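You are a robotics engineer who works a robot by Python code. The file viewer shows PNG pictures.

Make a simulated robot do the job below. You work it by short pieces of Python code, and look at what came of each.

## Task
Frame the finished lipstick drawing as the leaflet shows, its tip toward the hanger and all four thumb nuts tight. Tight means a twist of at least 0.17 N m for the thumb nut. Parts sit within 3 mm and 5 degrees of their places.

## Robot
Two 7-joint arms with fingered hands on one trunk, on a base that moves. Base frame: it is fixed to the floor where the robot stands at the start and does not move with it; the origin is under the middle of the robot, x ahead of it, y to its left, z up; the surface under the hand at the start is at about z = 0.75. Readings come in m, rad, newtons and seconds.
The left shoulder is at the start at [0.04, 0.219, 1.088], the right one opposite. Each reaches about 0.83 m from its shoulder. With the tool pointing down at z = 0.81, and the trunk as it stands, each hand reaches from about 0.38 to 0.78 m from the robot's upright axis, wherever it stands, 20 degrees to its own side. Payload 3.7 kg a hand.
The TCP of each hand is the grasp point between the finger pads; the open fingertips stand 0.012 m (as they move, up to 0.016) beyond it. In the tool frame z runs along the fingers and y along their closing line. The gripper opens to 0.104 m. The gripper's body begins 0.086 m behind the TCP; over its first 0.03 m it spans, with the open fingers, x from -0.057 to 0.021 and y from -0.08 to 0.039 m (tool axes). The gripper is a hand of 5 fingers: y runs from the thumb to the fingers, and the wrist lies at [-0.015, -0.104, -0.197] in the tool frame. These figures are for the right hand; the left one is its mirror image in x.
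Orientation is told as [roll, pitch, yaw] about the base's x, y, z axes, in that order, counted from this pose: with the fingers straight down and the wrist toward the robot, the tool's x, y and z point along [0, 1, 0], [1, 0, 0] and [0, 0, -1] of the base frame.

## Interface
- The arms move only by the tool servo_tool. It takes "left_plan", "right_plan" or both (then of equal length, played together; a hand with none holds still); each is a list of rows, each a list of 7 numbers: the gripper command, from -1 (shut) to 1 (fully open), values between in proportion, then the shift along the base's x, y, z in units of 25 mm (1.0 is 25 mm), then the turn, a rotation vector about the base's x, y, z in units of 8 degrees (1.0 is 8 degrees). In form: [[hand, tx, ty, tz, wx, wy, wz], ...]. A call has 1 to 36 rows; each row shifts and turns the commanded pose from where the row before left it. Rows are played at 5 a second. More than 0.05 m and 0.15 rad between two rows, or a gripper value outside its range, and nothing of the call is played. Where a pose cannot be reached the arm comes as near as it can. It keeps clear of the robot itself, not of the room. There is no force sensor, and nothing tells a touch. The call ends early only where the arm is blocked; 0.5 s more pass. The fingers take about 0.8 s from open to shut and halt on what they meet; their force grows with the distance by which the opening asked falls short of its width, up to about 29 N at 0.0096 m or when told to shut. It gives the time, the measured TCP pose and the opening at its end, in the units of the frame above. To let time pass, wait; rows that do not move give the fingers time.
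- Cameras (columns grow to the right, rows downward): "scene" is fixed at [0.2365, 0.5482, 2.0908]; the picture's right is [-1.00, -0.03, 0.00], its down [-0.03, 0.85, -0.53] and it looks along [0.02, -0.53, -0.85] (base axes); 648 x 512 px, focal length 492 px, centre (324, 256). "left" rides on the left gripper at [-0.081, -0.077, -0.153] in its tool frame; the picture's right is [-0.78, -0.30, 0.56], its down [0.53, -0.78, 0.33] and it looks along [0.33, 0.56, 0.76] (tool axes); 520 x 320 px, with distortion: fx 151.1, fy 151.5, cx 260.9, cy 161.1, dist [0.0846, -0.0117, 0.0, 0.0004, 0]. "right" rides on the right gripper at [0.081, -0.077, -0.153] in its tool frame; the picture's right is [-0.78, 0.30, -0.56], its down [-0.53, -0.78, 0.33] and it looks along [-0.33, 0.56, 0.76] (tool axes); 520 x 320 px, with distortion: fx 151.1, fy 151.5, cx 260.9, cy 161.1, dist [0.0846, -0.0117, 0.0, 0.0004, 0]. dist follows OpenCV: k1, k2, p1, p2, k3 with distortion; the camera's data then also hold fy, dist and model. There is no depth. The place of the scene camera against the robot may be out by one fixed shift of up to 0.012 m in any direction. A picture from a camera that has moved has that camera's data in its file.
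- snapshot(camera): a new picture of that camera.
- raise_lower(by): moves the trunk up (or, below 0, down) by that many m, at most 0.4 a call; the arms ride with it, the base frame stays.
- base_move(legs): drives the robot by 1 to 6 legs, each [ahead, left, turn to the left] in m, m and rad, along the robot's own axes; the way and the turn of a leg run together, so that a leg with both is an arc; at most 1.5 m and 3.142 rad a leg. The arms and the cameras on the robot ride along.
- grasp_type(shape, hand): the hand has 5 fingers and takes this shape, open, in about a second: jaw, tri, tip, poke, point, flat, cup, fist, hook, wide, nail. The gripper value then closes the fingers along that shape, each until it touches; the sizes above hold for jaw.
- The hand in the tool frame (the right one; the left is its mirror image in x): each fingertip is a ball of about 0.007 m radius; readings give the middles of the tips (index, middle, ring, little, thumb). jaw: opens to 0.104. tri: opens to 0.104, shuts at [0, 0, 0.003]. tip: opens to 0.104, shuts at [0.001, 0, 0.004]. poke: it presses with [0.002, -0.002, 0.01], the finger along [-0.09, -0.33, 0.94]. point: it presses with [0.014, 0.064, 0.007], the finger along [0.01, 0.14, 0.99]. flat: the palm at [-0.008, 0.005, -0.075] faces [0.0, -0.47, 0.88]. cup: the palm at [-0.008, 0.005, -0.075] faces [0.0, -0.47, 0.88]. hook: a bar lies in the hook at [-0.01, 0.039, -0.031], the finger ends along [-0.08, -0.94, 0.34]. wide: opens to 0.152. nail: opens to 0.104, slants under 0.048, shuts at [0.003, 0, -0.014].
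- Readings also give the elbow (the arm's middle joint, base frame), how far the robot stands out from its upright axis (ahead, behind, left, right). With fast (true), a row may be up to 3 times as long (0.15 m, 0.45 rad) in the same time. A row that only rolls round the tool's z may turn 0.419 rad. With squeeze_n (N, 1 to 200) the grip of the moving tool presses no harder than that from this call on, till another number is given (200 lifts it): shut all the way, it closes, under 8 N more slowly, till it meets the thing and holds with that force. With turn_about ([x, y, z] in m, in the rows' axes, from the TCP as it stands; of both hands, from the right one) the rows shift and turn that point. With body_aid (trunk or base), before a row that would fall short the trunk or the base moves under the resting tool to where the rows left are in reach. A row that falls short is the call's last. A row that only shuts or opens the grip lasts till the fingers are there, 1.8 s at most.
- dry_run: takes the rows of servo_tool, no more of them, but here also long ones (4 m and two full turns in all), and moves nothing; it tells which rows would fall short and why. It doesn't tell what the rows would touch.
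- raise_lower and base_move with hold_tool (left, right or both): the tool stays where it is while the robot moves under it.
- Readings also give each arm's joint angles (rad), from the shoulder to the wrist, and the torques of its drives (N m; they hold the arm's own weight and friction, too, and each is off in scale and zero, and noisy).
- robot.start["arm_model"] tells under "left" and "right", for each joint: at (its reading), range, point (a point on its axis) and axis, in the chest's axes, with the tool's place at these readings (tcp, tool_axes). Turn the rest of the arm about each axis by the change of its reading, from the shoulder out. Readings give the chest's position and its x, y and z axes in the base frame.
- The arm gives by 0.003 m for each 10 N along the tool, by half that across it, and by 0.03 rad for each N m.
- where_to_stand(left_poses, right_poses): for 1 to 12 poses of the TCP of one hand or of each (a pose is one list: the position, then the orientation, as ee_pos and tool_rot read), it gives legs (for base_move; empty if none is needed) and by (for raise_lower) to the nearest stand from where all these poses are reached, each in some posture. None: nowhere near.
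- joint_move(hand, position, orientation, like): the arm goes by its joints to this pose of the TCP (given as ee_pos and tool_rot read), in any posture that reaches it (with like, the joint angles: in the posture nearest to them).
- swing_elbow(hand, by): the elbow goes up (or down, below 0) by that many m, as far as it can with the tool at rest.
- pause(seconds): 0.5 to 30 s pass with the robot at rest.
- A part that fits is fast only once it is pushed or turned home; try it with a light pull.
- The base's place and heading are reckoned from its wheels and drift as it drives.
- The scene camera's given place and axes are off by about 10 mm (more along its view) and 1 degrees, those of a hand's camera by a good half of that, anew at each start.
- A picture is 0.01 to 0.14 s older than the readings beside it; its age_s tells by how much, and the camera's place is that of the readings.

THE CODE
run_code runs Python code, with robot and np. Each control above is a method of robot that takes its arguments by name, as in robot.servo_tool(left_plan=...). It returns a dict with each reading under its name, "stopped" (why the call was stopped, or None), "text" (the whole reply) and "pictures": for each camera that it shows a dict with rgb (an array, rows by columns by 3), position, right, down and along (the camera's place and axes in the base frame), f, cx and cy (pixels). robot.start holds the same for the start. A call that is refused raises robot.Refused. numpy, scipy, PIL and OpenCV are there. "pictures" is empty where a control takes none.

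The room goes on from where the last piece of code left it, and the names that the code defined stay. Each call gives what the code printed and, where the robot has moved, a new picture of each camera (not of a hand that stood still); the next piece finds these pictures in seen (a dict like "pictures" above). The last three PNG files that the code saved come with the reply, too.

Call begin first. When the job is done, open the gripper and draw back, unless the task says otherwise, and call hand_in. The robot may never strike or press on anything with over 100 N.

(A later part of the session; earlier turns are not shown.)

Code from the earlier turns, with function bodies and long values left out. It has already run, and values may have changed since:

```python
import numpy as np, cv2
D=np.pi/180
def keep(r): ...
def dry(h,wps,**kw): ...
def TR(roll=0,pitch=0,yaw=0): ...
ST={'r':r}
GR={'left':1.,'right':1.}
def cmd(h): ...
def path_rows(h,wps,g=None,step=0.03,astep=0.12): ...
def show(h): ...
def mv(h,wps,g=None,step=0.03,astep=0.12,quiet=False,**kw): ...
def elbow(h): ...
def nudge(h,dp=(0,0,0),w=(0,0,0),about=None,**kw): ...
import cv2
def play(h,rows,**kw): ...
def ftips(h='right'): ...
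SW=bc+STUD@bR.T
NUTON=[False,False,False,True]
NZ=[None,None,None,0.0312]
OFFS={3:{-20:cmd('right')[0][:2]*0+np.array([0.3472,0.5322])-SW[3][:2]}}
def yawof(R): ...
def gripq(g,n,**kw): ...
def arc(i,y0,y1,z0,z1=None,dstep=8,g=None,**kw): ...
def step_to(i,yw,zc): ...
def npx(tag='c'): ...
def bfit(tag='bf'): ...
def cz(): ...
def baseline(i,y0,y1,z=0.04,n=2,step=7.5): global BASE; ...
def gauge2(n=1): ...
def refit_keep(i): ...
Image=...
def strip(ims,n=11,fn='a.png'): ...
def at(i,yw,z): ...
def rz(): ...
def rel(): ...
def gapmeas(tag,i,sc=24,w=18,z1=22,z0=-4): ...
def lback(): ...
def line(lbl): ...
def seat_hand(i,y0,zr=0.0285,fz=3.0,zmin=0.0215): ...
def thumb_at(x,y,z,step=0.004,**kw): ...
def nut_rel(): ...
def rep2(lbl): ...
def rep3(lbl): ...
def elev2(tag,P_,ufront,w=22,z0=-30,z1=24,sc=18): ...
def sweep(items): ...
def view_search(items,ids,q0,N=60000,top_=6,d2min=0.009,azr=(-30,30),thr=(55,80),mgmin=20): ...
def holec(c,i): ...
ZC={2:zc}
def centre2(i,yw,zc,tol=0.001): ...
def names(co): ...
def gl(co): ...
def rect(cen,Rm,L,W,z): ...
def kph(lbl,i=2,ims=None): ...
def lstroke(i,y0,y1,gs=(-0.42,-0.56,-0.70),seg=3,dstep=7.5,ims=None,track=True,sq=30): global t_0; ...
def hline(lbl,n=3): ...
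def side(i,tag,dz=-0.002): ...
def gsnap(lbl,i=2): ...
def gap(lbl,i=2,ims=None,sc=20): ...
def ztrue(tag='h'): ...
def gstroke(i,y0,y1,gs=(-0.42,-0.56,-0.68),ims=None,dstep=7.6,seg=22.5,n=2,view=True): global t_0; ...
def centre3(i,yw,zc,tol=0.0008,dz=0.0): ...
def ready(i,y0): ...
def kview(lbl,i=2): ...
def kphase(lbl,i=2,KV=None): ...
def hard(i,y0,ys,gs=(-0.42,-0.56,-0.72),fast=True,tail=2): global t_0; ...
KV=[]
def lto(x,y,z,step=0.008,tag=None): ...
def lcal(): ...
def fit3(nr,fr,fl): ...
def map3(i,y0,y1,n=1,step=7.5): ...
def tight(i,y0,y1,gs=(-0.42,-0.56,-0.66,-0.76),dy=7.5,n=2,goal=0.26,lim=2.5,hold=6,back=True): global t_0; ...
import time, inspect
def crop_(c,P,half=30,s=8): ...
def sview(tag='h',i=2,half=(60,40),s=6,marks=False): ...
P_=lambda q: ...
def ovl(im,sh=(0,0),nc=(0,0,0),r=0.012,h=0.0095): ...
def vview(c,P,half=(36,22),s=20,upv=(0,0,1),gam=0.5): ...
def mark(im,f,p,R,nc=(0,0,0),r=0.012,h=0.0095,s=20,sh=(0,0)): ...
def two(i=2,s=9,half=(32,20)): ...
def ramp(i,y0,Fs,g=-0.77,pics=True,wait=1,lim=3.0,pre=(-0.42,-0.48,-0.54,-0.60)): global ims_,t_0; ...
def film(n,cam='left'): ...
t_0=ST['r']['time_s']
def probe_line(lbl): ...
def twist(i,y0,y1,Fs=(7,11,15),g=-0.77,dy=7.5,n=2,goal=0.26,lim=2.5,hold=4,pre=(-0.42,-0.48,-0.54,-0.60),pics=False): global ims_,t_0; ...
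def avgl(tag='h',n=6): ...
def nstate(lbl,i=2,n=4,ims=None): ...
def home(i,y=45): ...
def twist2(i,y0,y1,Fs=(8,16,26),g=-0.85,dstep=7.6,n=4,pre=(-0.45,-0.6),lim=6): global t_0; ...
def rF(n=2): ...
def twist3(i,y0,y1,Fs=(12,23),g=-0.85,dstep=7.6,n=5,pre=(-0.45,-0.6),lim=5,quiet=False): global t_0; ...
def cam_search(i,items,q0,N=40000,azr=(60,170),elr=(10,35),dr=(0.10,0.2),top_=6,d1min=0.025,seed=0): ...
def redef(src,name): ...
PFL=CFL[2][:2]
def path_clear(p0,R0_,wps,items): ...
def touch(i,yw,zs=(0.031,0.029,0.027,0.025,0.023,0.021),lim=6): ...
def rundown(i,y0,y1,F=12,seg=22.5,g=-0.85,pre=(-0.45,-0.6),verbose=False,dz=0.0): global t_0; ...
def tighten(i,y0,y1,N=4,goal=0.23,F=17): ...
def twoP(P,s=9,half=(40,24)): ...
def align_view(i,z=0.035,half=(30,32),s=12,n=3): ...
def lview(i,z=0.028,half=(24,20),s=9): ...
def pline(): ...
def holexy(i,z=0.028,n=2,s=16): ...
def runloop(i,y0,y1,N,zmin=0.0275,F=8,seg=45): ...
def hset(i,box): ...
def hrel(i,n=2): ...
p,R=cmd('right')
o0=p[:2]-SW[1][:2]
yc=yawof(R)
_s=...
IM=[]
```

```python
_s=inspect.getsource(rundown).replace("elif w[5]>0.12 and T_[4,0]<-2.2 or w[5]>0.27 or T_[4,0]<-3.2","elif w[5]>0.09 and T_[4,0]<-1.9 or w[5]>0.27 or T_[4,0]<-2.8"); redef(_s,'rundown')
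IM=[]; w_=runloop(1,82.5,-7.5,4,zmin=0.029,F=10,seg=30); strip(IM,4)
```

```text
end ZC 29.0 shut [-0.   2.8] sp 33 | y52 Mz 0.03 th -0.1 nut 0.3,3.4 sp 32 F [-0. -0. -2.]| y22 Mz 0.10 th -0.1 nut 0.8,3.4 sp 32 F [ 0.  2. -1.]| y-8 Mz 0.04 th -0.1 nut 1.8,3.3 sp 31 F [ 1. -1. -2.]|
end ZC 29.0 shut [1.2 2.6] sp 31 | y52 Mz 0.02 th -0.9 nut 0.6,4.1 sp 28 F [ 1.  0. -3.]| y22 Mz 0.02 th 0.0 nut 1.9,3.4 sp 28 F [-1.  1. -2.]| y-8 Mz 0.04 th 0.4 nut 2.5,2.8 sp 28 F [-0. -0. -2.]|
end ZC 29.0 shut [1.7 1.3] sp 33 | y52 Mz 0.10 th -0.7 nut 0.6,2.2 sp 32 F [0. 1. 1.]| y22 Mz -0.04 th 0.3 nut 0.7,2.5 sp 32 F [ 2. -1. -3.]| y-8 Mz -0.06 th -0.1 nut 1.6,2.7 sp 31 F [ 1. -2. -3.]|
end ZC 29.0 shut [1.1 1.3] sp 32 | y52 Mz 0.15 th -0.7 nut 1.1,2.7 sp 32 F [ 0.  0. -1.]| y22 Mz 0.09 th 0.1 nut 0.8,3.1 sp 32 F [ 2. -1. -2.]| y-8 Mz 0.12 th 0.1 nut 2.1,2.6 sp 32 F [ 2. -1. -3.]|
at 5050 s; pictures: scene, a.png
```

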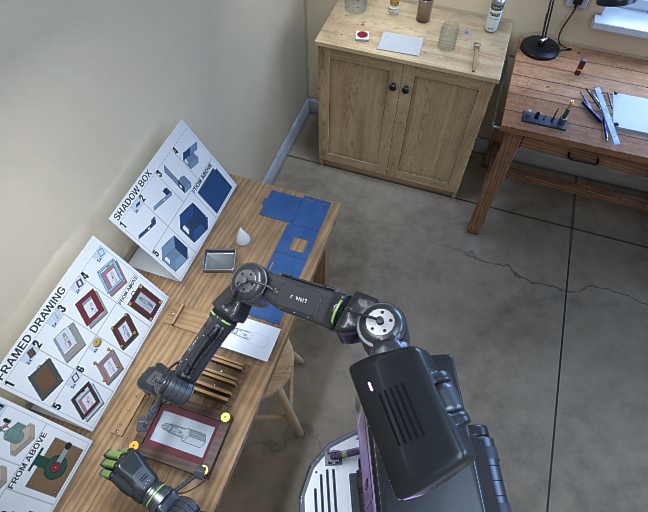

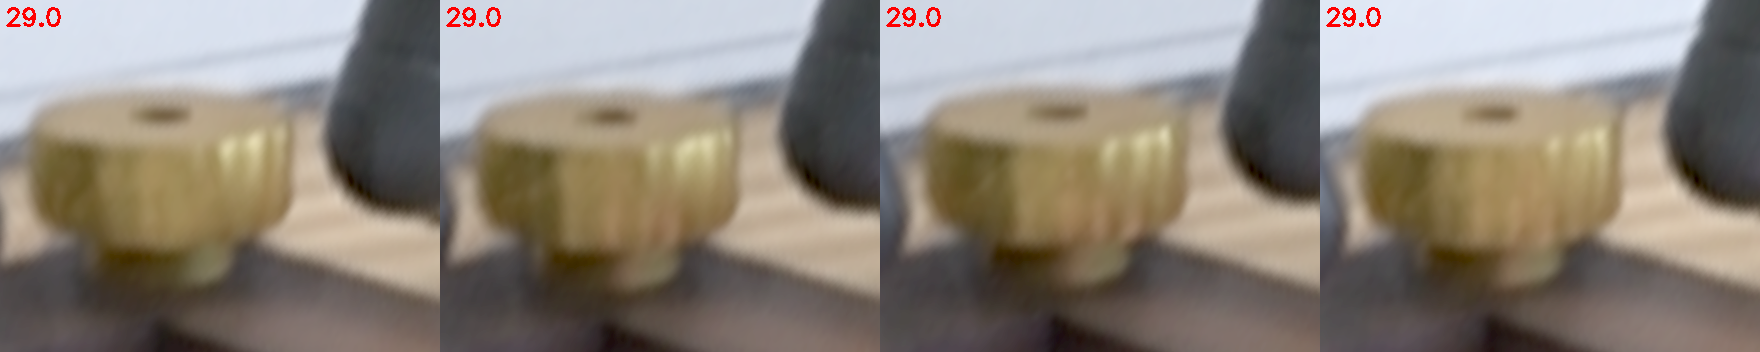

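```python
IM=[]; w_=runloop(1,82.5,-7.5,3,zmin=0.029,F=11,seg=30); strip(IM,4)
```

```text
resist ZC 29.0 shut [1.  2.6] sp 33 | y52 Mz 0.10 th -2.0 nut -0.2,2.7 sp 29 F [ 0. -1. -3.]|
at 5063 s; pictures: scene, right, a.png
```

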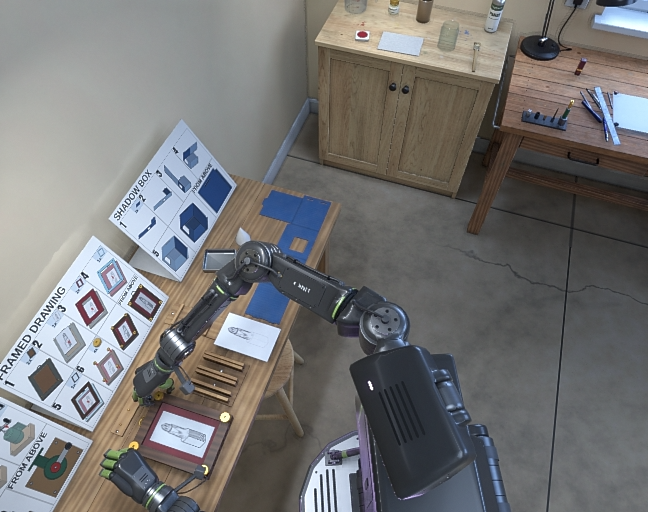

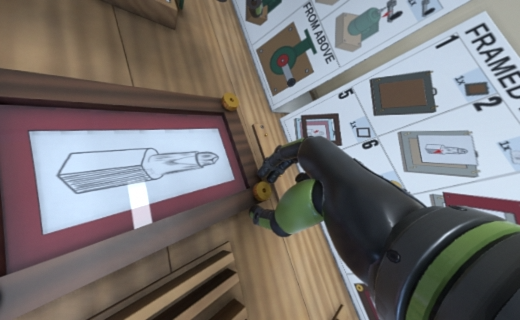

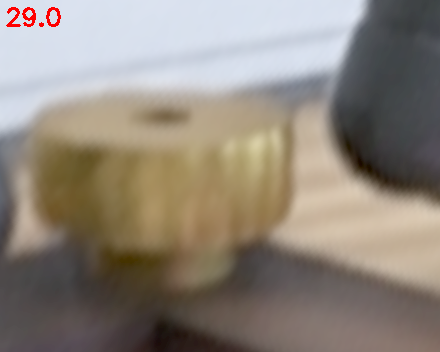

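```python
step_to(1,52.5,0.035); step_to(1,52.5,0.042); baseline(1,37.5,-7.5,z=0.042,n=2); arc(1,-7.5,45,0.042); step_to(1,37.5,0.042); step_to(1,37.5,0.034); map3(1,37.5,-7.5,2)
def sideav(i,lbl,n=3,half=(20,16),s=11):
    c=avgl('n',n); im,f=vview(c,SW[i]+[0,0,0.021],half=half,s=s,gam=0.8); cv2.putText(im,lbl,(5,25),cv2.FONT_HERSHEY_SIMPLEX,0.8,(255,0,0),2); return im
_s=inspect.getsource(twist3).replace("z0=rz()\n","z0=rz()\n    if SV: IM.append(sideav(i,str(len(IM))))\n"); redef(_s,'twist3'); SV=True; IM=[]; MM=[]
for k in range(4):
    r_=twist3(1,37.5,0,Fs=(9,17),n=1); MM+=r_[1]
    if r_[0] in ('lost','drift') or (len(MM)>1 and np.mean(MM[-2:])>0.25): break
print(np.round(MM,2)); strip(IM,4)
```

```text
baseline sd [0.423 0.422 0.258 0.27  0.07  0.072 0.053]
e [[4.3, 4.1, 4.3, 3.2, 2.0, 2.3, 2.5], [0.7, 0.3, 1.5, 1.5, 1.8, 2.3, 1.3]] read [26.6, 26.3, 28.6, 28.9, 29.2, 28.7, 27.6]
e [[-0.8, 0.3, 0.3, 0.3, -0.6, 0.2, 0.6], [0.2, 0.3, -0.0, 0.2, 0.3, -0.3, -0.1]] read [28.8, 29.0, 28.4, 27.1, 29.6, 29.5, 28.9]
{37.5: [2.6, 1.1], 30.0: [2.0, 1.2], 22.5: [2.0, 1.0], 15.0: [1.1, 1.0], 7.5: [0.3, 0.9], 0.0: [0.0, 1.1], -7.5: [-0.1, 1.3]}
    shut  t 3.5 nut [2. 3.] span 30.8 open 18.8 read 27.6 ye -1.05 Mz 0.00 F [ 0.7  1.6 -1.6] tips [[8.4, 14.9, 3.9], [-0.2, -15.9, 1.8]]
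   mid [-8.9 14.7]    end   t 5.0 nut [1.3 2.3] span 30.5 open 17.6 read 27.9 ye -0.79 Mz 0.09 F [-1.3  0.5 -1.4] tips [[8.9, 14.8, 3.4], [-1.4, -15.7, 2.0]]
   end [0.09] mean 0.087
    shut  t 3.2 nut [0.6 2.9] span 30.6 open 17.2 read 27.0 ye -0.99 Mz 0.04 F [-0.5  2.3 -0.8] tips [[9.4, 15.4, 2.9], [0.0, -15.2, 2.7]]
   mid [-8.7 16. ]    end   t 4.7 nut [1.6 2.5] span 29.9 open 15.4 read 29.0 ye -0.85 Mz 0.03 F [-1.3 -0.8 -2.4] tips [[8.1, 15.3, 3.7], [-1.8, -14.6, 3.1]]
   end [0.03] mean 0.026
    shut  t 4.2 nut [1.4 2. ] span 31.4 open 16.4 read 26.6 ye -0.87 Mz 0.07 F [0.9 3.2 1.1] tips [[8.9, 15.1, 3.9], [-1.2, -16.3, 3.0]]
   mid [-9.6 16. ]    end   t 5.6 nut [-1.1  3.4] span 28.0 open 15.2 read 28.6 ye -1.01 Mz 0.11 F [-1.6 -1.3 -2.4] tips [[9.1, 12.6, 3.7], [-2.9, -15.4, 3.4]]
   end [0.11] mean 0.109
    shut  t 4.0 nut [1.  1.9] span 30.7 open 16.2 read 28.1 ye -0.87 Mz -0.03 F [-0.2  0.5 -0.5] tips [[8.5, 14.2, 4.0], [-0.3, -16.5, 2.9]]
   mid [-9.5 14.8]    end   t 5.4 nut [1.7 2.4] span 29.5 open 15.4 read 28.2 ye -0.96 Mz 0.17 F [ 0.2 -2.6  0.3] tips [[8.6, 15.5, 3.8], [-5.2, -14.0, 2.3]]
   end [0.17] mean 0.173
[0.09 0.03 0.11 0.17]
at 5143 s; pictures: scene, right, a.png
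```

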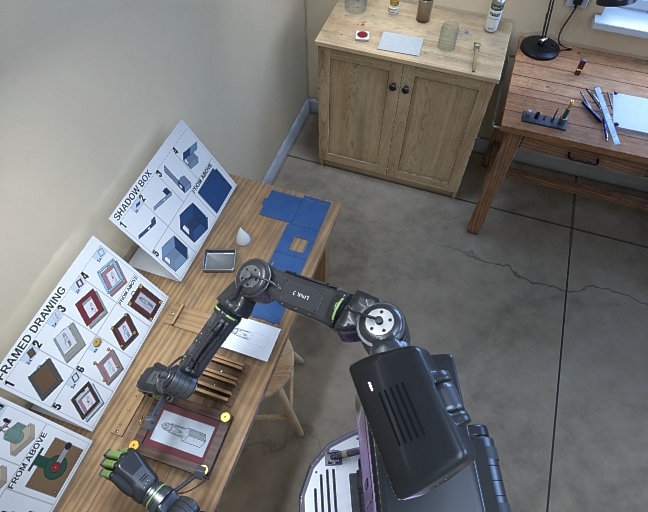

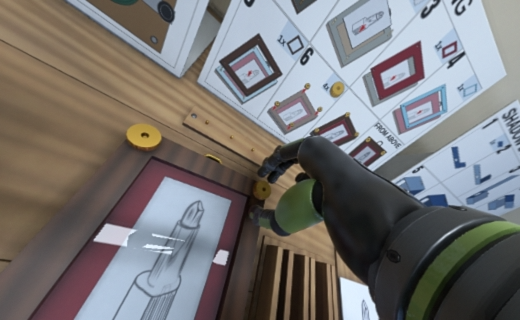

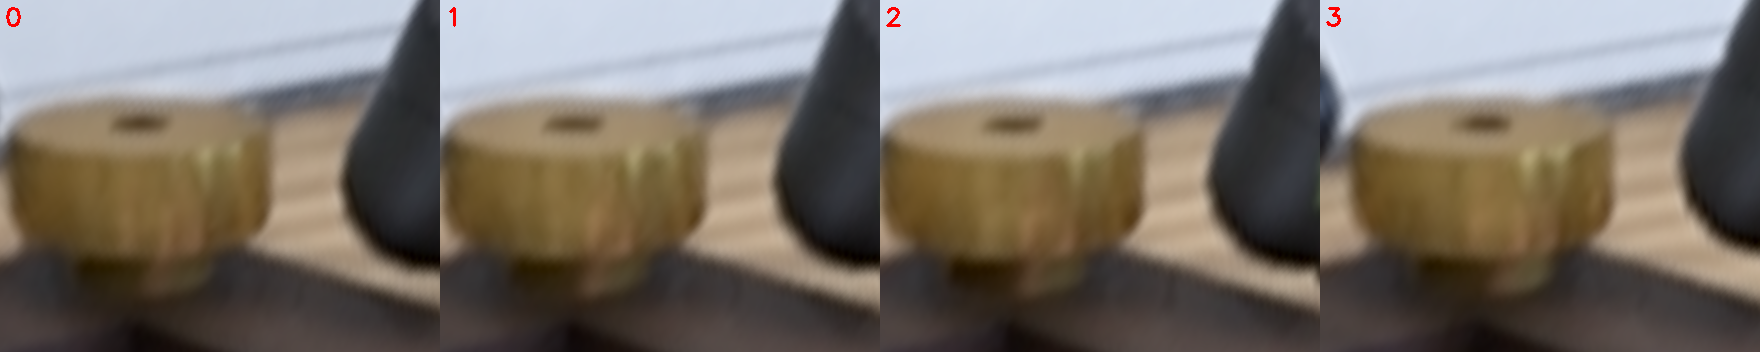

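```python
def strong(i,y0,y1,F=18,lead=0.0015,n=1,g=-0.85):
    global t_0
    n0=ready(i,y0); t_0=ST['r']['time_s']; z0=rz()
    if SV: IM.append(sideav(i,str(len(IM))))
    for g_ in (-0.45,-0.6): gripq(g_,1,squeeze_n=3)
    for F_ in (9,F): gripq(g,1,squeeze_n=F_)
    n1=npx()[0]; T_=ftips()*1000; w0=gauge2(); why='end'; M=[]; s='shut %s Mz %.2f th %.1f|'%(np.round(n1,1),w0[5],T_[4,0])
    if np.hypot(*(n1-n0))>3.5 or rz()>z0+0.0035 or T_[4,0]-(n1[0]-1.0)>2.6: why='badgrip'
    else:
        k=int(np.ceil(abs(y1-y0)/7.6)); wp=[]
        for j in range(1,k+1): p_,R_=at(i,y0+(y1-y0)*j/k,ZC[i]); wp.append((p_+R_@[lead*j/k,0,0],R_))
        play('right',path_rows('right',wp,GR['right'],0.03,0.149))
        for j in range(n):
            if j: keep(robot.pause(seconds=0.5))
            T_=ftips()*1000; w=gauge2(); n1=npx()[0]; M.append(w[5]); s+=' Mz %.2f th %.1f nut %s ix %s mid %s F %s|'%(w[5],T_[4,0],np.round(n1,1),np.round(T_[0,:2]),np.round(T_[1,:2]),np.round(w[:3]))
            if np.hypot(*(n1-n0))>5.5 or rz()>z0+0.0035 or ST['r']['stopped'] or T_[4,0]>2.5: why='drift'; break
    if np.hypot(*(n1-n0))>9 or T_[0,1]-T_[4,1]<20: why='lost'; nudge('right',(0,0,0.025),step=0.01)
    rel(); print(why,s,'open Mz %.2f'%gauge2()[5]); return why,M,T_[4,0]
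NPX=np.array([0.5,1.5]); IM=[]; MM=[]
for k in range(4):
    r_=strong(1,37.5,-7.5); MM+=r_[1]
    if r_[0] in ('lost','drift') or (len(MM)>1 and np.mean(MM[-2:])>0.27): break
print(np.round(MM,2)); strip(IM,4)
```

```text
end shut [1.4 1.9] Mz -0.09 th 0.1| Mz 0.28 th -5.2 nut [2.8 1.1] ix [ 9. 14.] mid [-8. 12.] F [ 2. -2. -2.]| open Mz 0.02
end shut [0.6 2.5] Mz -0.02 th 0.8| Mz 0.36 th -5.7 nut [-1.8  2.6] ix [ 9. 12.] mid [-9. 16.] F [-1. -2.  1.]| open Mz 0.02
[0.28 0.36]
at 5168 s; pictures: scene, right, a.png
```

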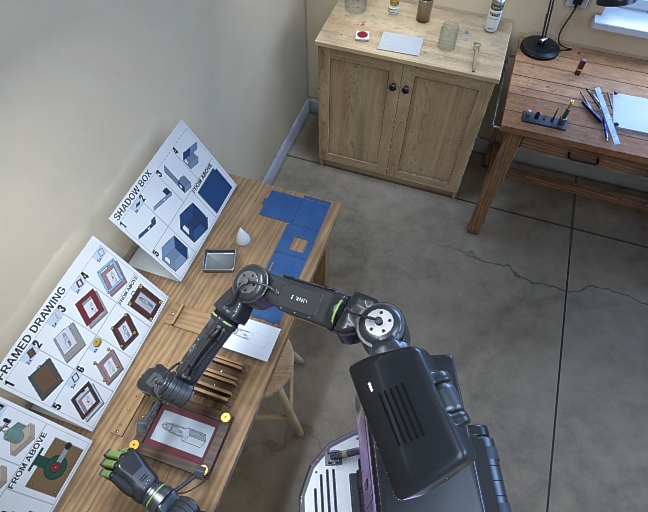

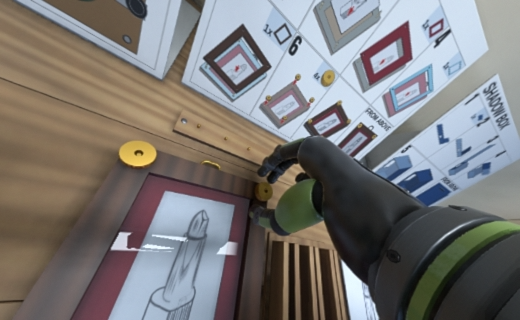

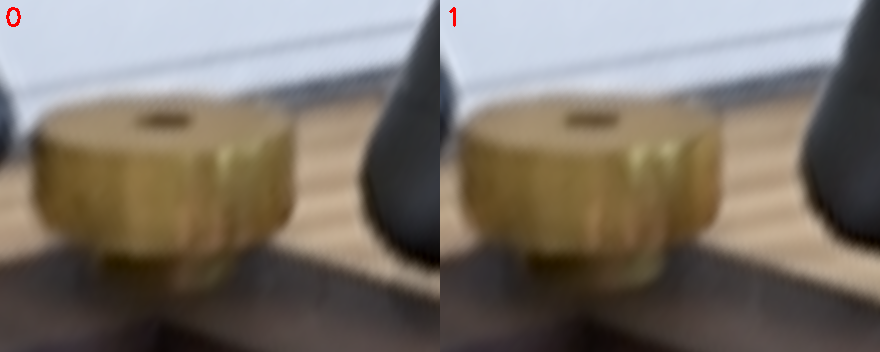

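```python
nudge('right',(0,0,0.045),step=0.01); mv('right',[(np.array([0.45,0.30,0.86]),TR(0,0,20))],step=0.02,astep=0.1,quiet=True)
pl_,Rl_=cmd('left'); wl_=[(pl_+[0,0.02,0.06],Rl_),PFL]; r=dry('left',wl_); pc_=path_clear(pl_,Rl_,wl_,[(2,0,45)]); print(r[:30],pc_); assert 'every row' in r and pc_[1]>0.018
mv('left',wl_,step=0.015,astep=0.1,quiet=True); print(elbow('left')); bfit(); bfit(); print(SW)
def setup(i,y0,y1,o=(0.0005,-0.0035),zs=(0.030,0.028,0.026,0.024)):
    OFFS[i]={float(y_):np.array(o) for y_ in np.arange(y0,y1-0.1,-7.5)}; ZC[i]=0.029
    mv('right',[at(i,y0,0.075),at(i,y0,0.06)],step=0.015,astep=0.1,quiet=True); ready(i,y0); step_to(i,y0,0.035); step_to(i,y0,0.042); baseline(i,y0,y1,z=0.042,n=2); step_to(i,y1,0.036); centre3(i,y1,0.036,0.002,0.007); T=touch(i,y1,zs=zs,lim=3)
    z_,F_=T[-1]; ZC[i]=(z_+F_/2.1+1.3)/1000 if F_>2 else 0.0255; print('ZC',ZC[i]); map3(i,y0,y1,2)
SV=False; setup(2,45,0)
```

```text
every row is in reach
left fin [0.053 0.025]
[0.0491 0.7519 1.0109]
   board [464.5 464.3] yaw 4.86 n [46] med 0.24
   studs moved [[1.3, -0.2], [0.9, -0.3], [0.8, 0.3], [1.3, 0.4]]
   board [464.5 464.3] yaw 4.86 n [46] med 0.25
   studs moved [[-0.0, 0.0], [0.0, 0.0], [0.0, -0.0], [-0.0, -0.0]]
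[[0.5541 0.5397 0.7661]
 [0.5655 0.4052 0.7661]
 [0.3748 0.3889 0.7661]
 [0.3634 0.5235 0.7661]]
baseline sd [0.524 0.335 0.267 0.294 0.06  0.057 0.049]
   cmd 30.0 read 28.7 F [-0.  -0.2  0.3] tipz [3.4 4.2 3.2]
   cmd 28.0 read 26.0 F [ 0.1 -0.4 -0.6] tipz [3.4 4.2 3.2]
   cmd 26.0 read 26.0 F [ 0.2 -1.3  0.3] tipz [3.4 4.2 3.2]
   cmd 24.0 read 24.9 F [ 0.2 -2.4  4.5] tipz [3.4 3.9 3.2]
ZC 0.027439521297973717
e [[0.6, -0.5, 0.2, 0.9, -0.0, -0.2, 0.3], [1.0, 0.5, 0.4, -0.6, -0.4, -0.2, -1.4]] read [25.9, 26.0, 25.9, 25.1, 25.4, 25.5, 25.4]
e [[-0.1, 0.1, -0.0, -0.1, -0.1, 0.5, 0.1], [0.4, 0.1, 0.0, -0.0, -0.4, 0.7, 0.3]] read [26.5, 26.6, 24.8, 26.3, 26.1, 25.5, 25.1]
{45.0: [-0.3, -3.9], 37.5: [-0.2, -4.1], 30.0: [-0.1, -4.7], 22.5: [0.0, -5.0], 15.0: [-0.0, -5.1], 7.5: [-0.2, -5.4], 0.0: [-0.1, -5.3]}
at 5220 s; pictures: scene, right, left
```

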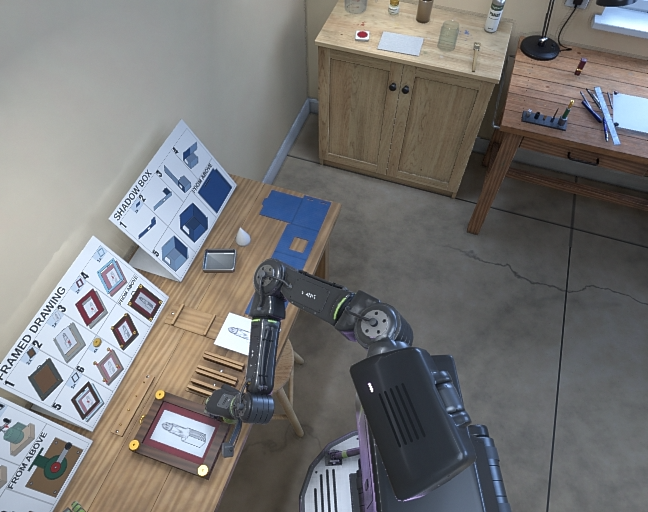

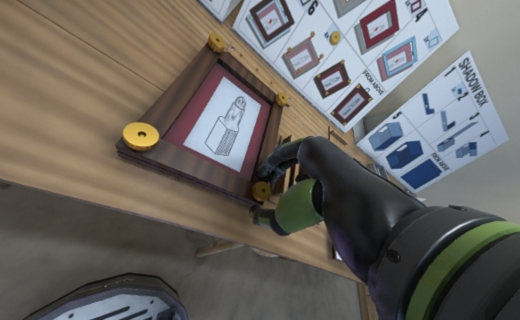

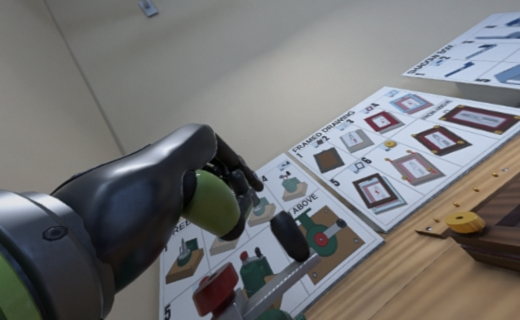

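```python
MM=[]
for k in range(3):
    r_=strong(2,45,7.5); MM+=r_[1]
    if r_[0] in ('lost','drift') or (len(MM)>1 and np.mean(MM[-2:])>0.25): break
print(np.round(MM,2))
```

```text
end shut [2.1 2.3] Mz 0.08 th 0.6| Mz -0.03 th -1.0 nut [3.8 1.6] ix [ 9. 13.] mid [-10.   8.] F [ 5.  3. 10.]| open Mz 0.00
badgrip shut [5.  5.1] Mz -0.05 th -0.3| open Mz -0.00
end shut [2.4 2. ] Mz -0.03 th 0.4| Mz 0.04 th -3.2 nut [ 3.4 -0.4] ix [ 9. 11.] mid [-8. 10.] F [3. 0. 0.]| open Mz 0.04
[-0.03  0.04]
at 5255 s; pictures: scene, right
```

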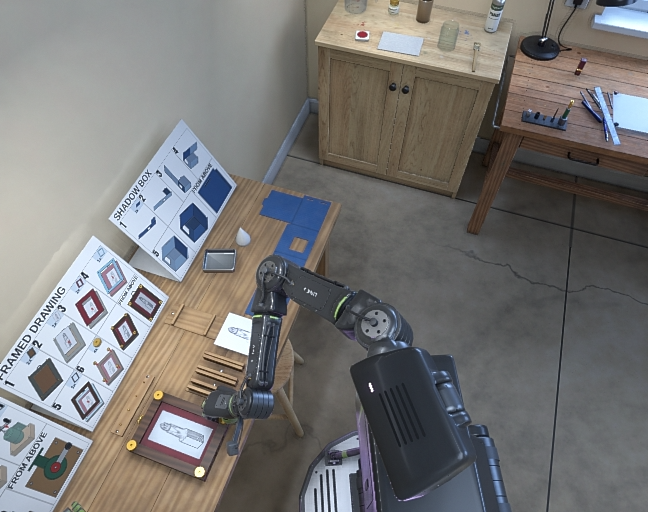

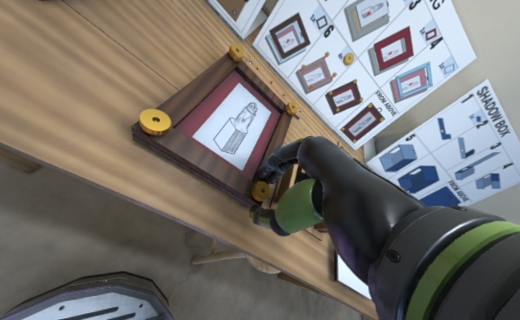

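```python
step_to(2,7.5,0.034); step_to(2,7.5,0.06); refit_keep(2); qL=np.array(ST['r']['left_joint angles'])
CNR=cam_search(2,[(2,0,45)],np.array([0.6,0.1,-0.8,1.1,0,0.2,0.6]),N=40000,azr=(95,150),elr=(8,22),dr=(0.10,0.24),top_=6,sw=0.7,d1min=0.02)
```

```text
board [468.7 468.9] yaw 3.79 n [46] med 0.21
   studs moved [[5.7, 2.9], [3.1, 2.7], [2.9, 6.3], [5.4, 6.5]]
cands 520
0 [0.503 0.452 0.871] clear 0.025 0.026 mg 41 az 115 el 15 d 0.116 res 2.86 rot 34 cam [0.33  0.496 0.827] [ 0.78  0.08 -1.17  0.99 -0.15  0.46  0.22] [0.06 0.68 0.96]
1 [0.49  0.469 0.884] clear 0.037 0.032 mg 31 az 118 el 13 d 0.128 res 2.82 rot 33 cam [0.319 0.505 0.826] [ 0.71  0.13 -1.1   1.08 -0.11  0.49  0.11] [0.04 0.69 0.95]
2 [0.507 0.457 0.854] clear 0.025 0.035 mg 47 az 120 el 18 d 0.108 res 2.78 rot 31 cam [0.326 0.485 0.829] [ 0.75  0.08 -1.16  1.04 -0.16  0.31  0.28] [0.06 0.68 0.96]
3 [0.474 0.489 0.858] clear 0.030 0.046 mg 37 az 141 el 16 d 0.111 res 2.74 rot 19 cam [0.295 0.462 0.828] [ 0.42  0.08 -0.84  1.27  0.08  0.2  -0.13] [-0.02  0.64  0.9 ]
4 [0.517 0.45  0.853] clear 0.034 0.027 mg 28 az 111 el 20 d 0.115 res 2.77 rot 32 cam [0.34  0.497 0.835] [ 0.85  0.03 -1.23  0.86 -0.22  0.47  0.46] [0.08 0.67 0.98]
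5 [0.474 0.491 0.853] clear 0.037 0.039 mg 41 az 141 el 14 d 0.110 res 2.72 rot 15 cam [0.294 0.462 0.822] [ 0.44  0.08 -0.87  1.22  0.24  0.29 -0.21] [-0.02  0.64  0.9 ]
at 5256 s; pictures: scene, right
```

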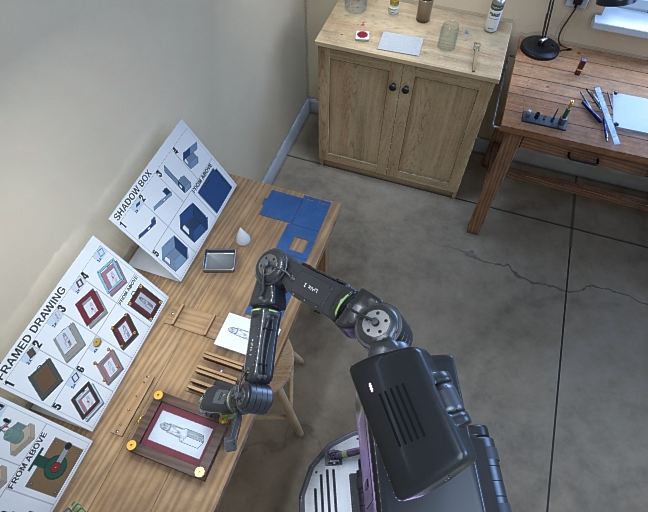

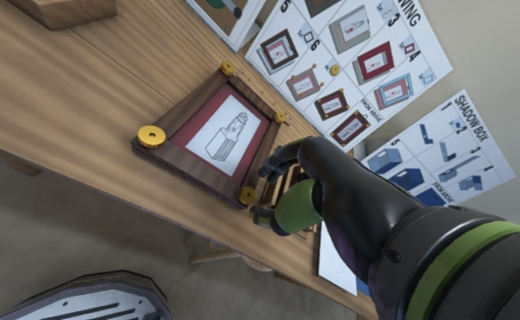

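```python
mv('right',[at(2,45,0.06)],step=0.01,astep=0.1,quiet=True); PNR=CNR[5][:2]; pl_,Rl_=cmd('left'); wl_=[(np.array([0.48,0.58,0.93]),PNR[1]),(PNR[0]+[0,0.02,0.02],PNR[1]),PNR]; r=dry('left',wl_); pc_=path_clear(pl_,Rl_,wl_,[(2,45,45)]); print(r[:30],pc_); assert 'every row' in r and pc_.min()>0.018
mv('left',wl_,step=0.015,astep=0.1,quiet=True); show('left'); c=avgl('n',4); im,f=vview(c,SW[2]+[0,0,0.014],half=(32,22),s=22,gam=0.6); Image.fromarray(im).save('/tmp/a.png'); print(c['position'])
```

```text
every row is in reach
left fin [0.047 0.025]
left p [0.4717 0.4905 0.8502] rpy [ 38.9 -57.6 -49.5] err [-1.8 -0.7 -3.1  0.2 -0.   0.3] open 0.0002 q [ 0.38  0.03 -0.77  1.21 -0.07  0.3   0.01] t 5262.1
[0.296  0.4644 0.8161]
at 5262 s; pictures: scene, right, left, a.png
```

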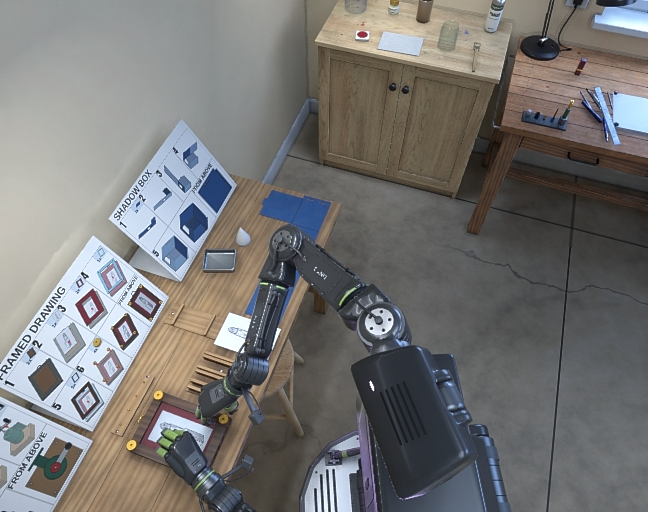

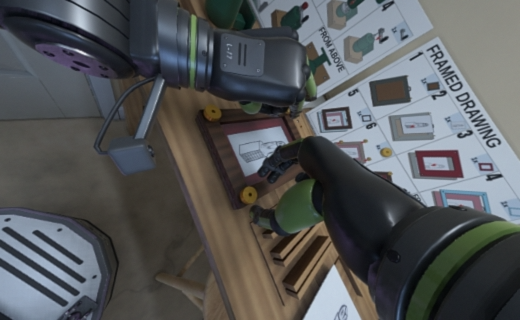

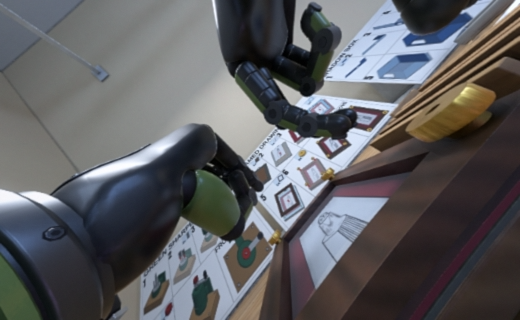

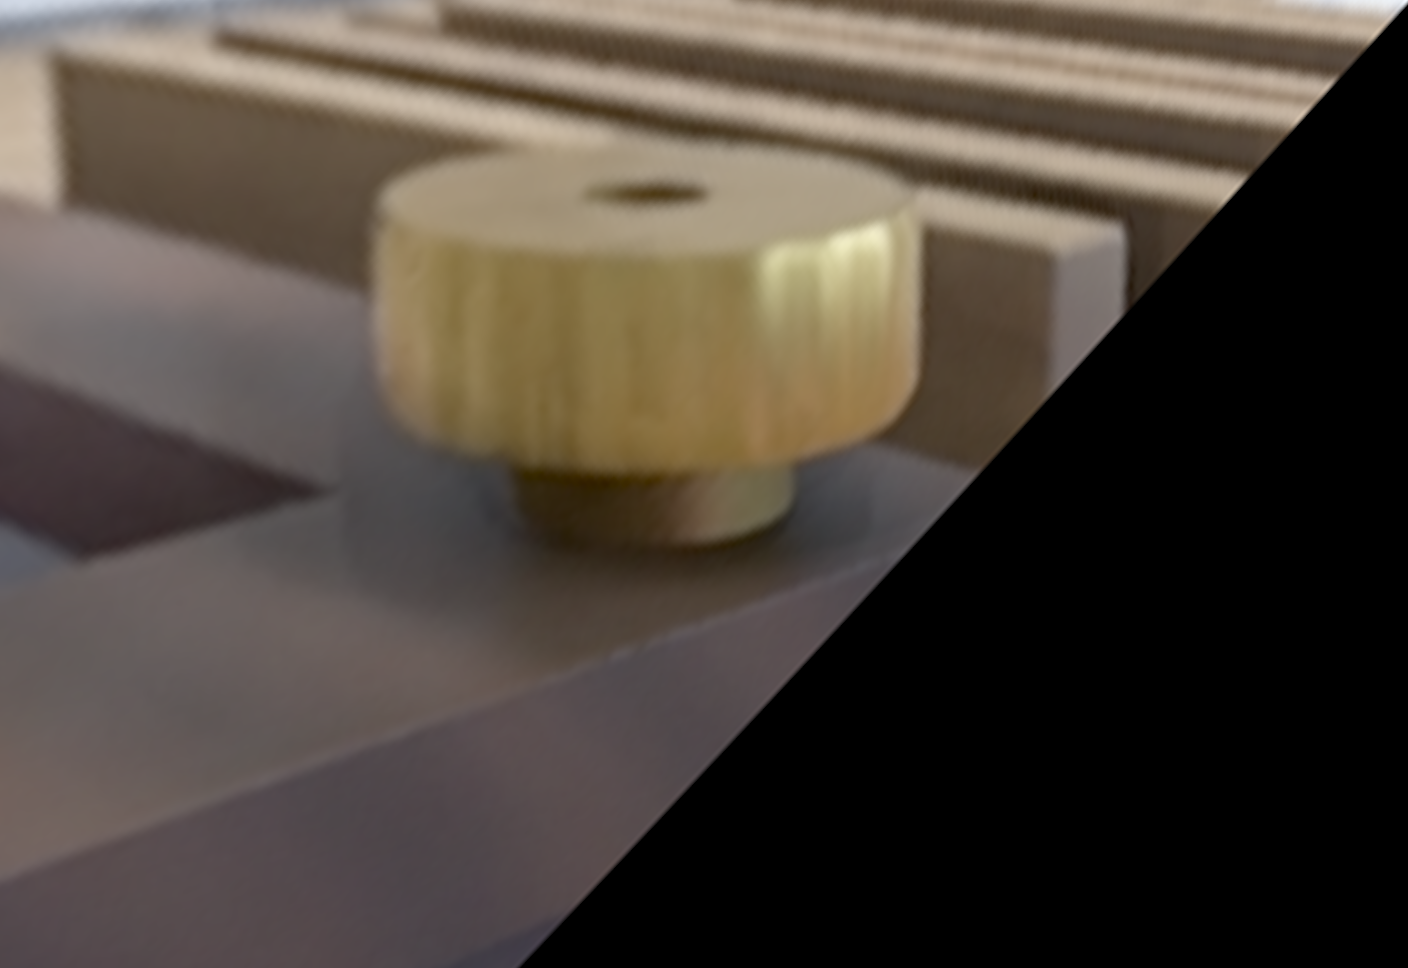

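```python
def unroll(i,n=2):
    c=avgl('n',n); P=SW[i]+[0,0,0.022]; s=16; im,f=vview(c,P,half=(24,14),s=s,gam=1.0); g=cv2.GaussianBlur(im[...,:2].astype(np.float32).mean(2),(0,0),2); bg=cv2.morphologyEx(g,cv2.MORPH_CLOSE,np.ones((31,1))); d=bg-g
    yy,xx=np.mgrid[:g.shape[0],:g.shape[1]]; yl=((im[...,1]>1.15*im[...,2])&(im[...,0]>im[...,1])&(im[...,1]>0.75*im[...,0])); dd=cv2.GaussianBlur(d*yl,(0,0),sigmaX=16,sigmaY=3)*(np.abs(yy-UH[1])<2.2*s)*(np.abs(xx-UH[0])<7*s); hy,hx=np.unravel_index(dd.argmax(),dd.shape)
    w=np.maximum(d-0.3*d[hy,hx],0)*(np.abs(yy-hy)<1.2*s)*(np.abs(xx-hx)<3.5*s); hx=(w*xx).sum()/w.sum(); hy=(w*yy).sum()/w.sum()
    dist=np.linalg.norm(c['position']-P)*1000; el=np.arcsin((c['position'][2]-P[2])*1000/dist); a=np.linspace(-60,60,480); zs=np.linspace(1.0,8.5,50); k=1/(1-11.9*np.cos(a*D)/dist)
    X=hx+s*11.9*(np.sin(a*D)*k)[None]+0*zs[:,None]; Y=hy+s*k[None]*(11.9*np.cos(a*D)[None]*np.sin(el-0.04)+zs[:,None]*np.cos(el))
    u=cv2.remap(im.astype(np.float32),X.astype(np.float32),Y.astype(np.float32),cv2.INTER_LINEAR); L_=np.log(u[...,:2].mean(2)+5); L_=L_-cv2.GaussianBlur(L_,(0,0),sigmaX=30,sigmaY=0.1)
    return np.hstack([np.clip(u*1.4,0,255),np.repeat(np.clip(128+L_*900,0,255)[...,None],3,2)]).astype(np.uint8),(hx/s,hy/s),im
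UH=[24*16-2.5*16,14*16-5.3*16]
def kn(lbl,i=2):
    u,h,im=unroll(i); u=np.hstack([np.zeros((50,130,3),np.uint8),u]); cv2.putText(u,lbl,(3,32),cv2.FONT_HERSHEY_SIMPLEX,0.6,(255,255,0),2); KV.append(np.vstack([u,np.zeros((3,u.shape[1],3),np.uint8)])); return np.round(h,2)
NPX=np.array([0.5,1.5]); KV=[]; ready(2,45); t_0=ST['r']['time_s']; print(kn('open')); IM=[sideav(2,'open',half=(30,18),s=10)]
for g_ in (-0.45,-0.6): gripq(g_,1,squeeze_n=3)
gripq(-0.85,1,squeeze_n=10); hline('shut',1); print(kn('shut')); IM.append(sideav(2,'shut',half=(30,18),s=10))
for y_ in (40,35,30,25):
    step_to(2,y_,ZC[2]); hline('y%d'%y_,2); print(kn('y%d'%y_))
IM.append(sideav(2,'y25',half=(30,18),s=10)); rel(); home(2); print(kn('open')); Image.fromarray(np.vstack(KV)).resize((1635,int(53*len(KV)*1.5))).save('/tmp/a.png'); strip(IM,3,'b.png')
```

```text
[26.08  6.12]
    shut  t 3.7 nut [0.3 1.8] span 30.7 open 17.2 read 26.2 ye -1.10 Mz -0.04 F [-0.7 -0.7 -1. ] tips [[8.5, 13.7, 4.2], [0.6, -17.0, 2.1]]
[25.53  6.16]
    y40   t 4.9 nut [0.5 1.6] span 31.0 open 16.8 read 26.3 ye -0.74 Mz 0.10 F [-2.6 -1.3 -1.8] tips [[8.5, 13.7, 4.2], [-1.3, -17.3, 2.5]]
[26.3   6.12]
    y35   t 6.1 nut [-0.   1.9] span 30.1 open 15.8 read 26.5 ye -0.90 Mz 0.09 F [-3.1 -2.3 -1.6] tips [[8.5, 13.7, 4.2], [-2.3, -16.4, 2.9]]
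[26.76  6.15]
    y30   t 7.1 nut [0.4 2.3] span 30.1 open 16.2 read 26.5 ye -0.71 Mz 0.12 F [-2.5 -1.4 -1.5] tips [[8.5, 13.7, 4.2], [-2.3, -16.4, 2.9]]
[28.14  6.43]
    y25   t 8.7 nut [2.1 1.4] span 32.0 open 16.5 read 26.9 ye -0.64 Mz 0.12 F [ 3.1 -0.9  0.2] tips [[9.2, 14.9, 3.3], [0.3, -17.1, 3.5]]
[26.83  6.17]
[26.34  6.11]
at 5279 s; pictures: scene, right, a.png, b.png
```

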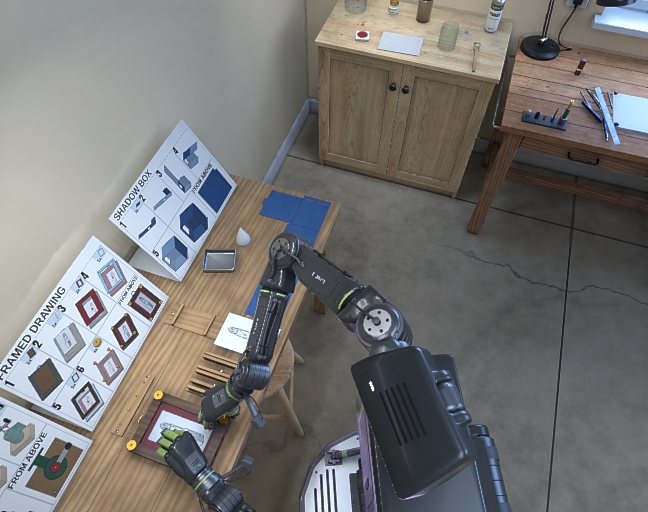

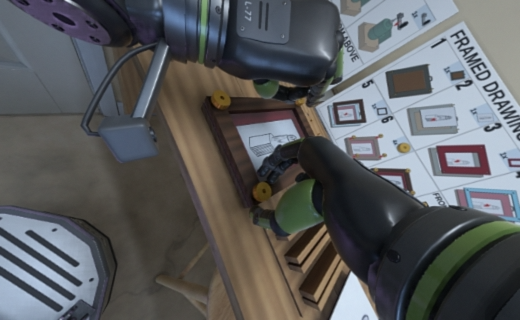

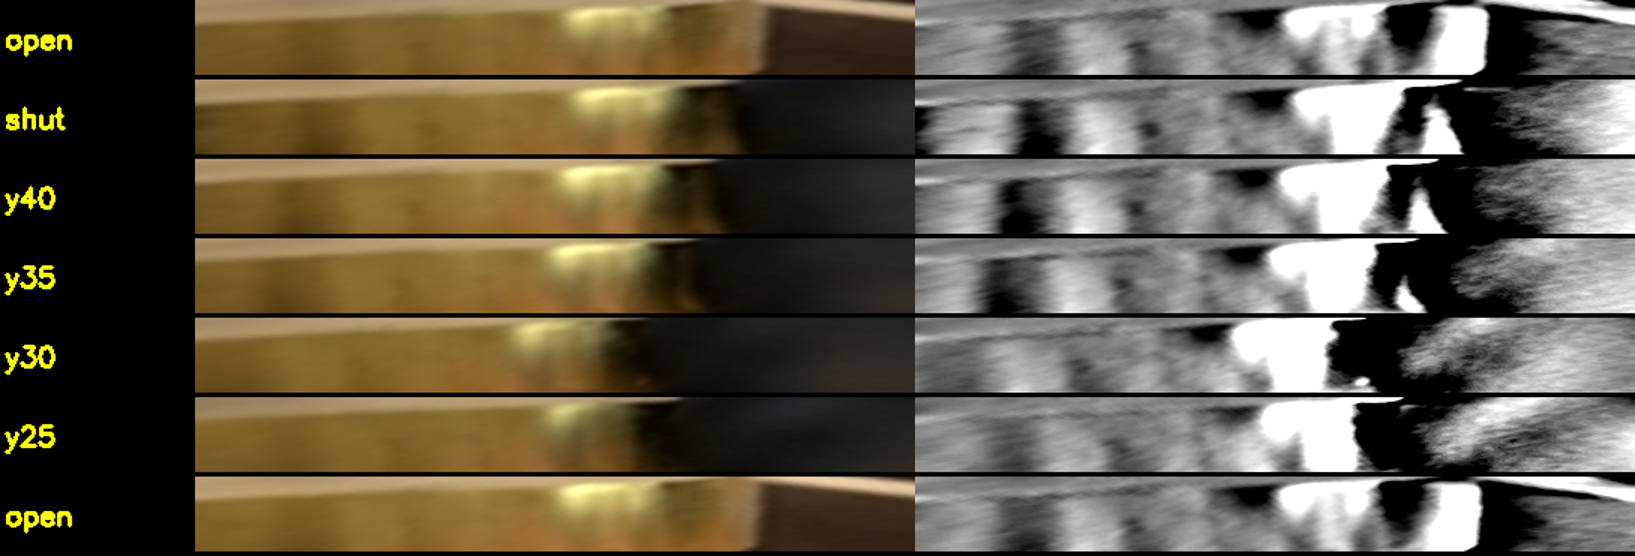

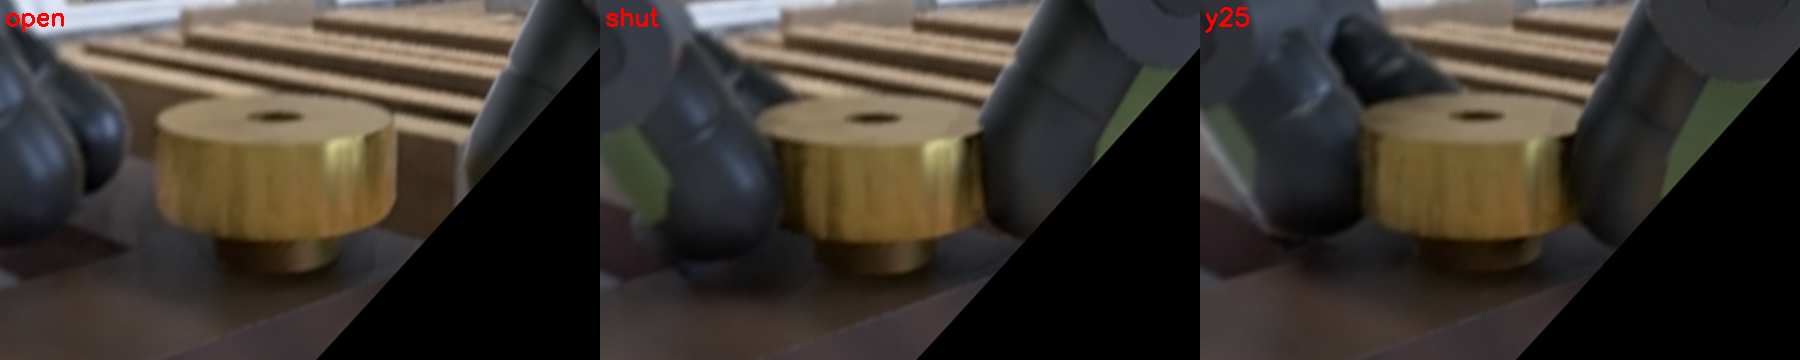

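```python
ZC[2]=0.029; SV=True; IM=[]; MM=[]
def sideav(i,lbl,n=3,half=(17,12),s=17):
    c=avgl('n',n); im,f=vview(c,SW[i]+[0,0,0.022]+SVO,half=half,s=s,gam=0.8); cv2.putText(im,lbl,(5,25),cv2.FONT_HERSHEY_SIMPLEX,0.8,(255,0,0),2); return im
SVO=np.array([0.0015,0.002,0])
for k in range(3):
    r_=strong(2,45,7.5,F=17); MM+=r_[1]
    if r_[0] in ('lost',) or (len(MM)>1 and np.mean(MM[-2:])>0.25): break
if r_[0]!='lost': ready(2,45); IM.append(sideav(2,'end'))
print(np.round(MM,2)); strip(IM,2)
```

```text
lost shut [-0.1  2.5] Mz 0.03 th 0.4| Mz 0.08 th 6.9 nut [-11.    9.4] ix [8. 6.] mid [-11.  15.] F [-3. -3. -1.]| open Mz 0.02
[0.08]
at 5290 s; pictures: scene, right, a.png
```

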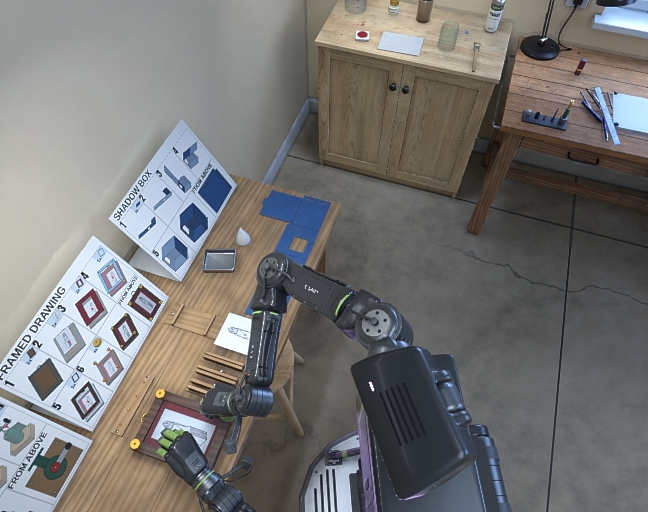

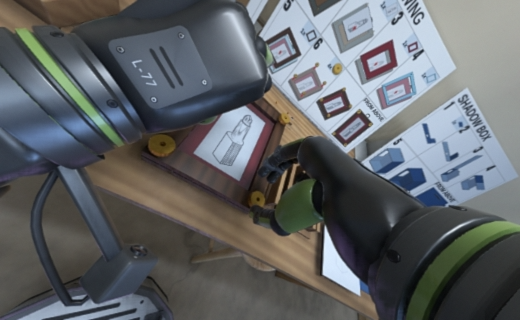

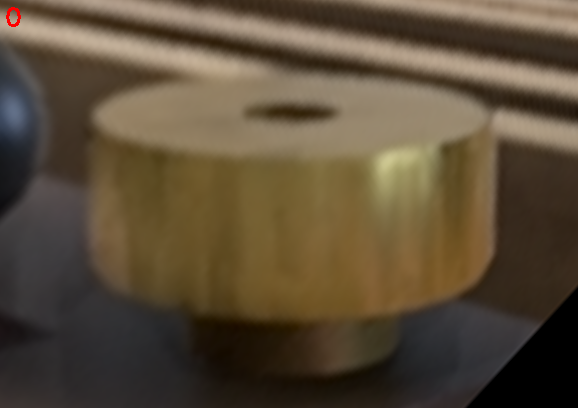

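```python
nudge('right',(0,0,0.01),step=0.006); step_to(2,7.5,0.06); arc(2,7.5,45,0.06); I0=IM[0]; old_=SW.copy(); bfit(); bfit(); c=avgl('n',4); im,f=vview(c,SW[2]+[0,0,0.022],half=(34,18),s=17,gam=0.8); Image.fromarray(np.vstack([im,np.hstack([I0,I0*0])])).save('/tmp/a.png')
```

```text
board [463.9 460.5] yaw 5.67 n [23] med 0.19
   studs moved [[-7.3, -5.5], [-2.8, -5.1], [-2.3, -11.4], [-6.7, -11.7]]
   board [463.9 460.5] yaw 5.67 n [23] med 0.19
   studs moved [[0.0, 0.0], [0.0, 0.0], [0.0, 0.0], [0.0, 0.0]]
at 5292 s; pictures: scene, right, a.png
```

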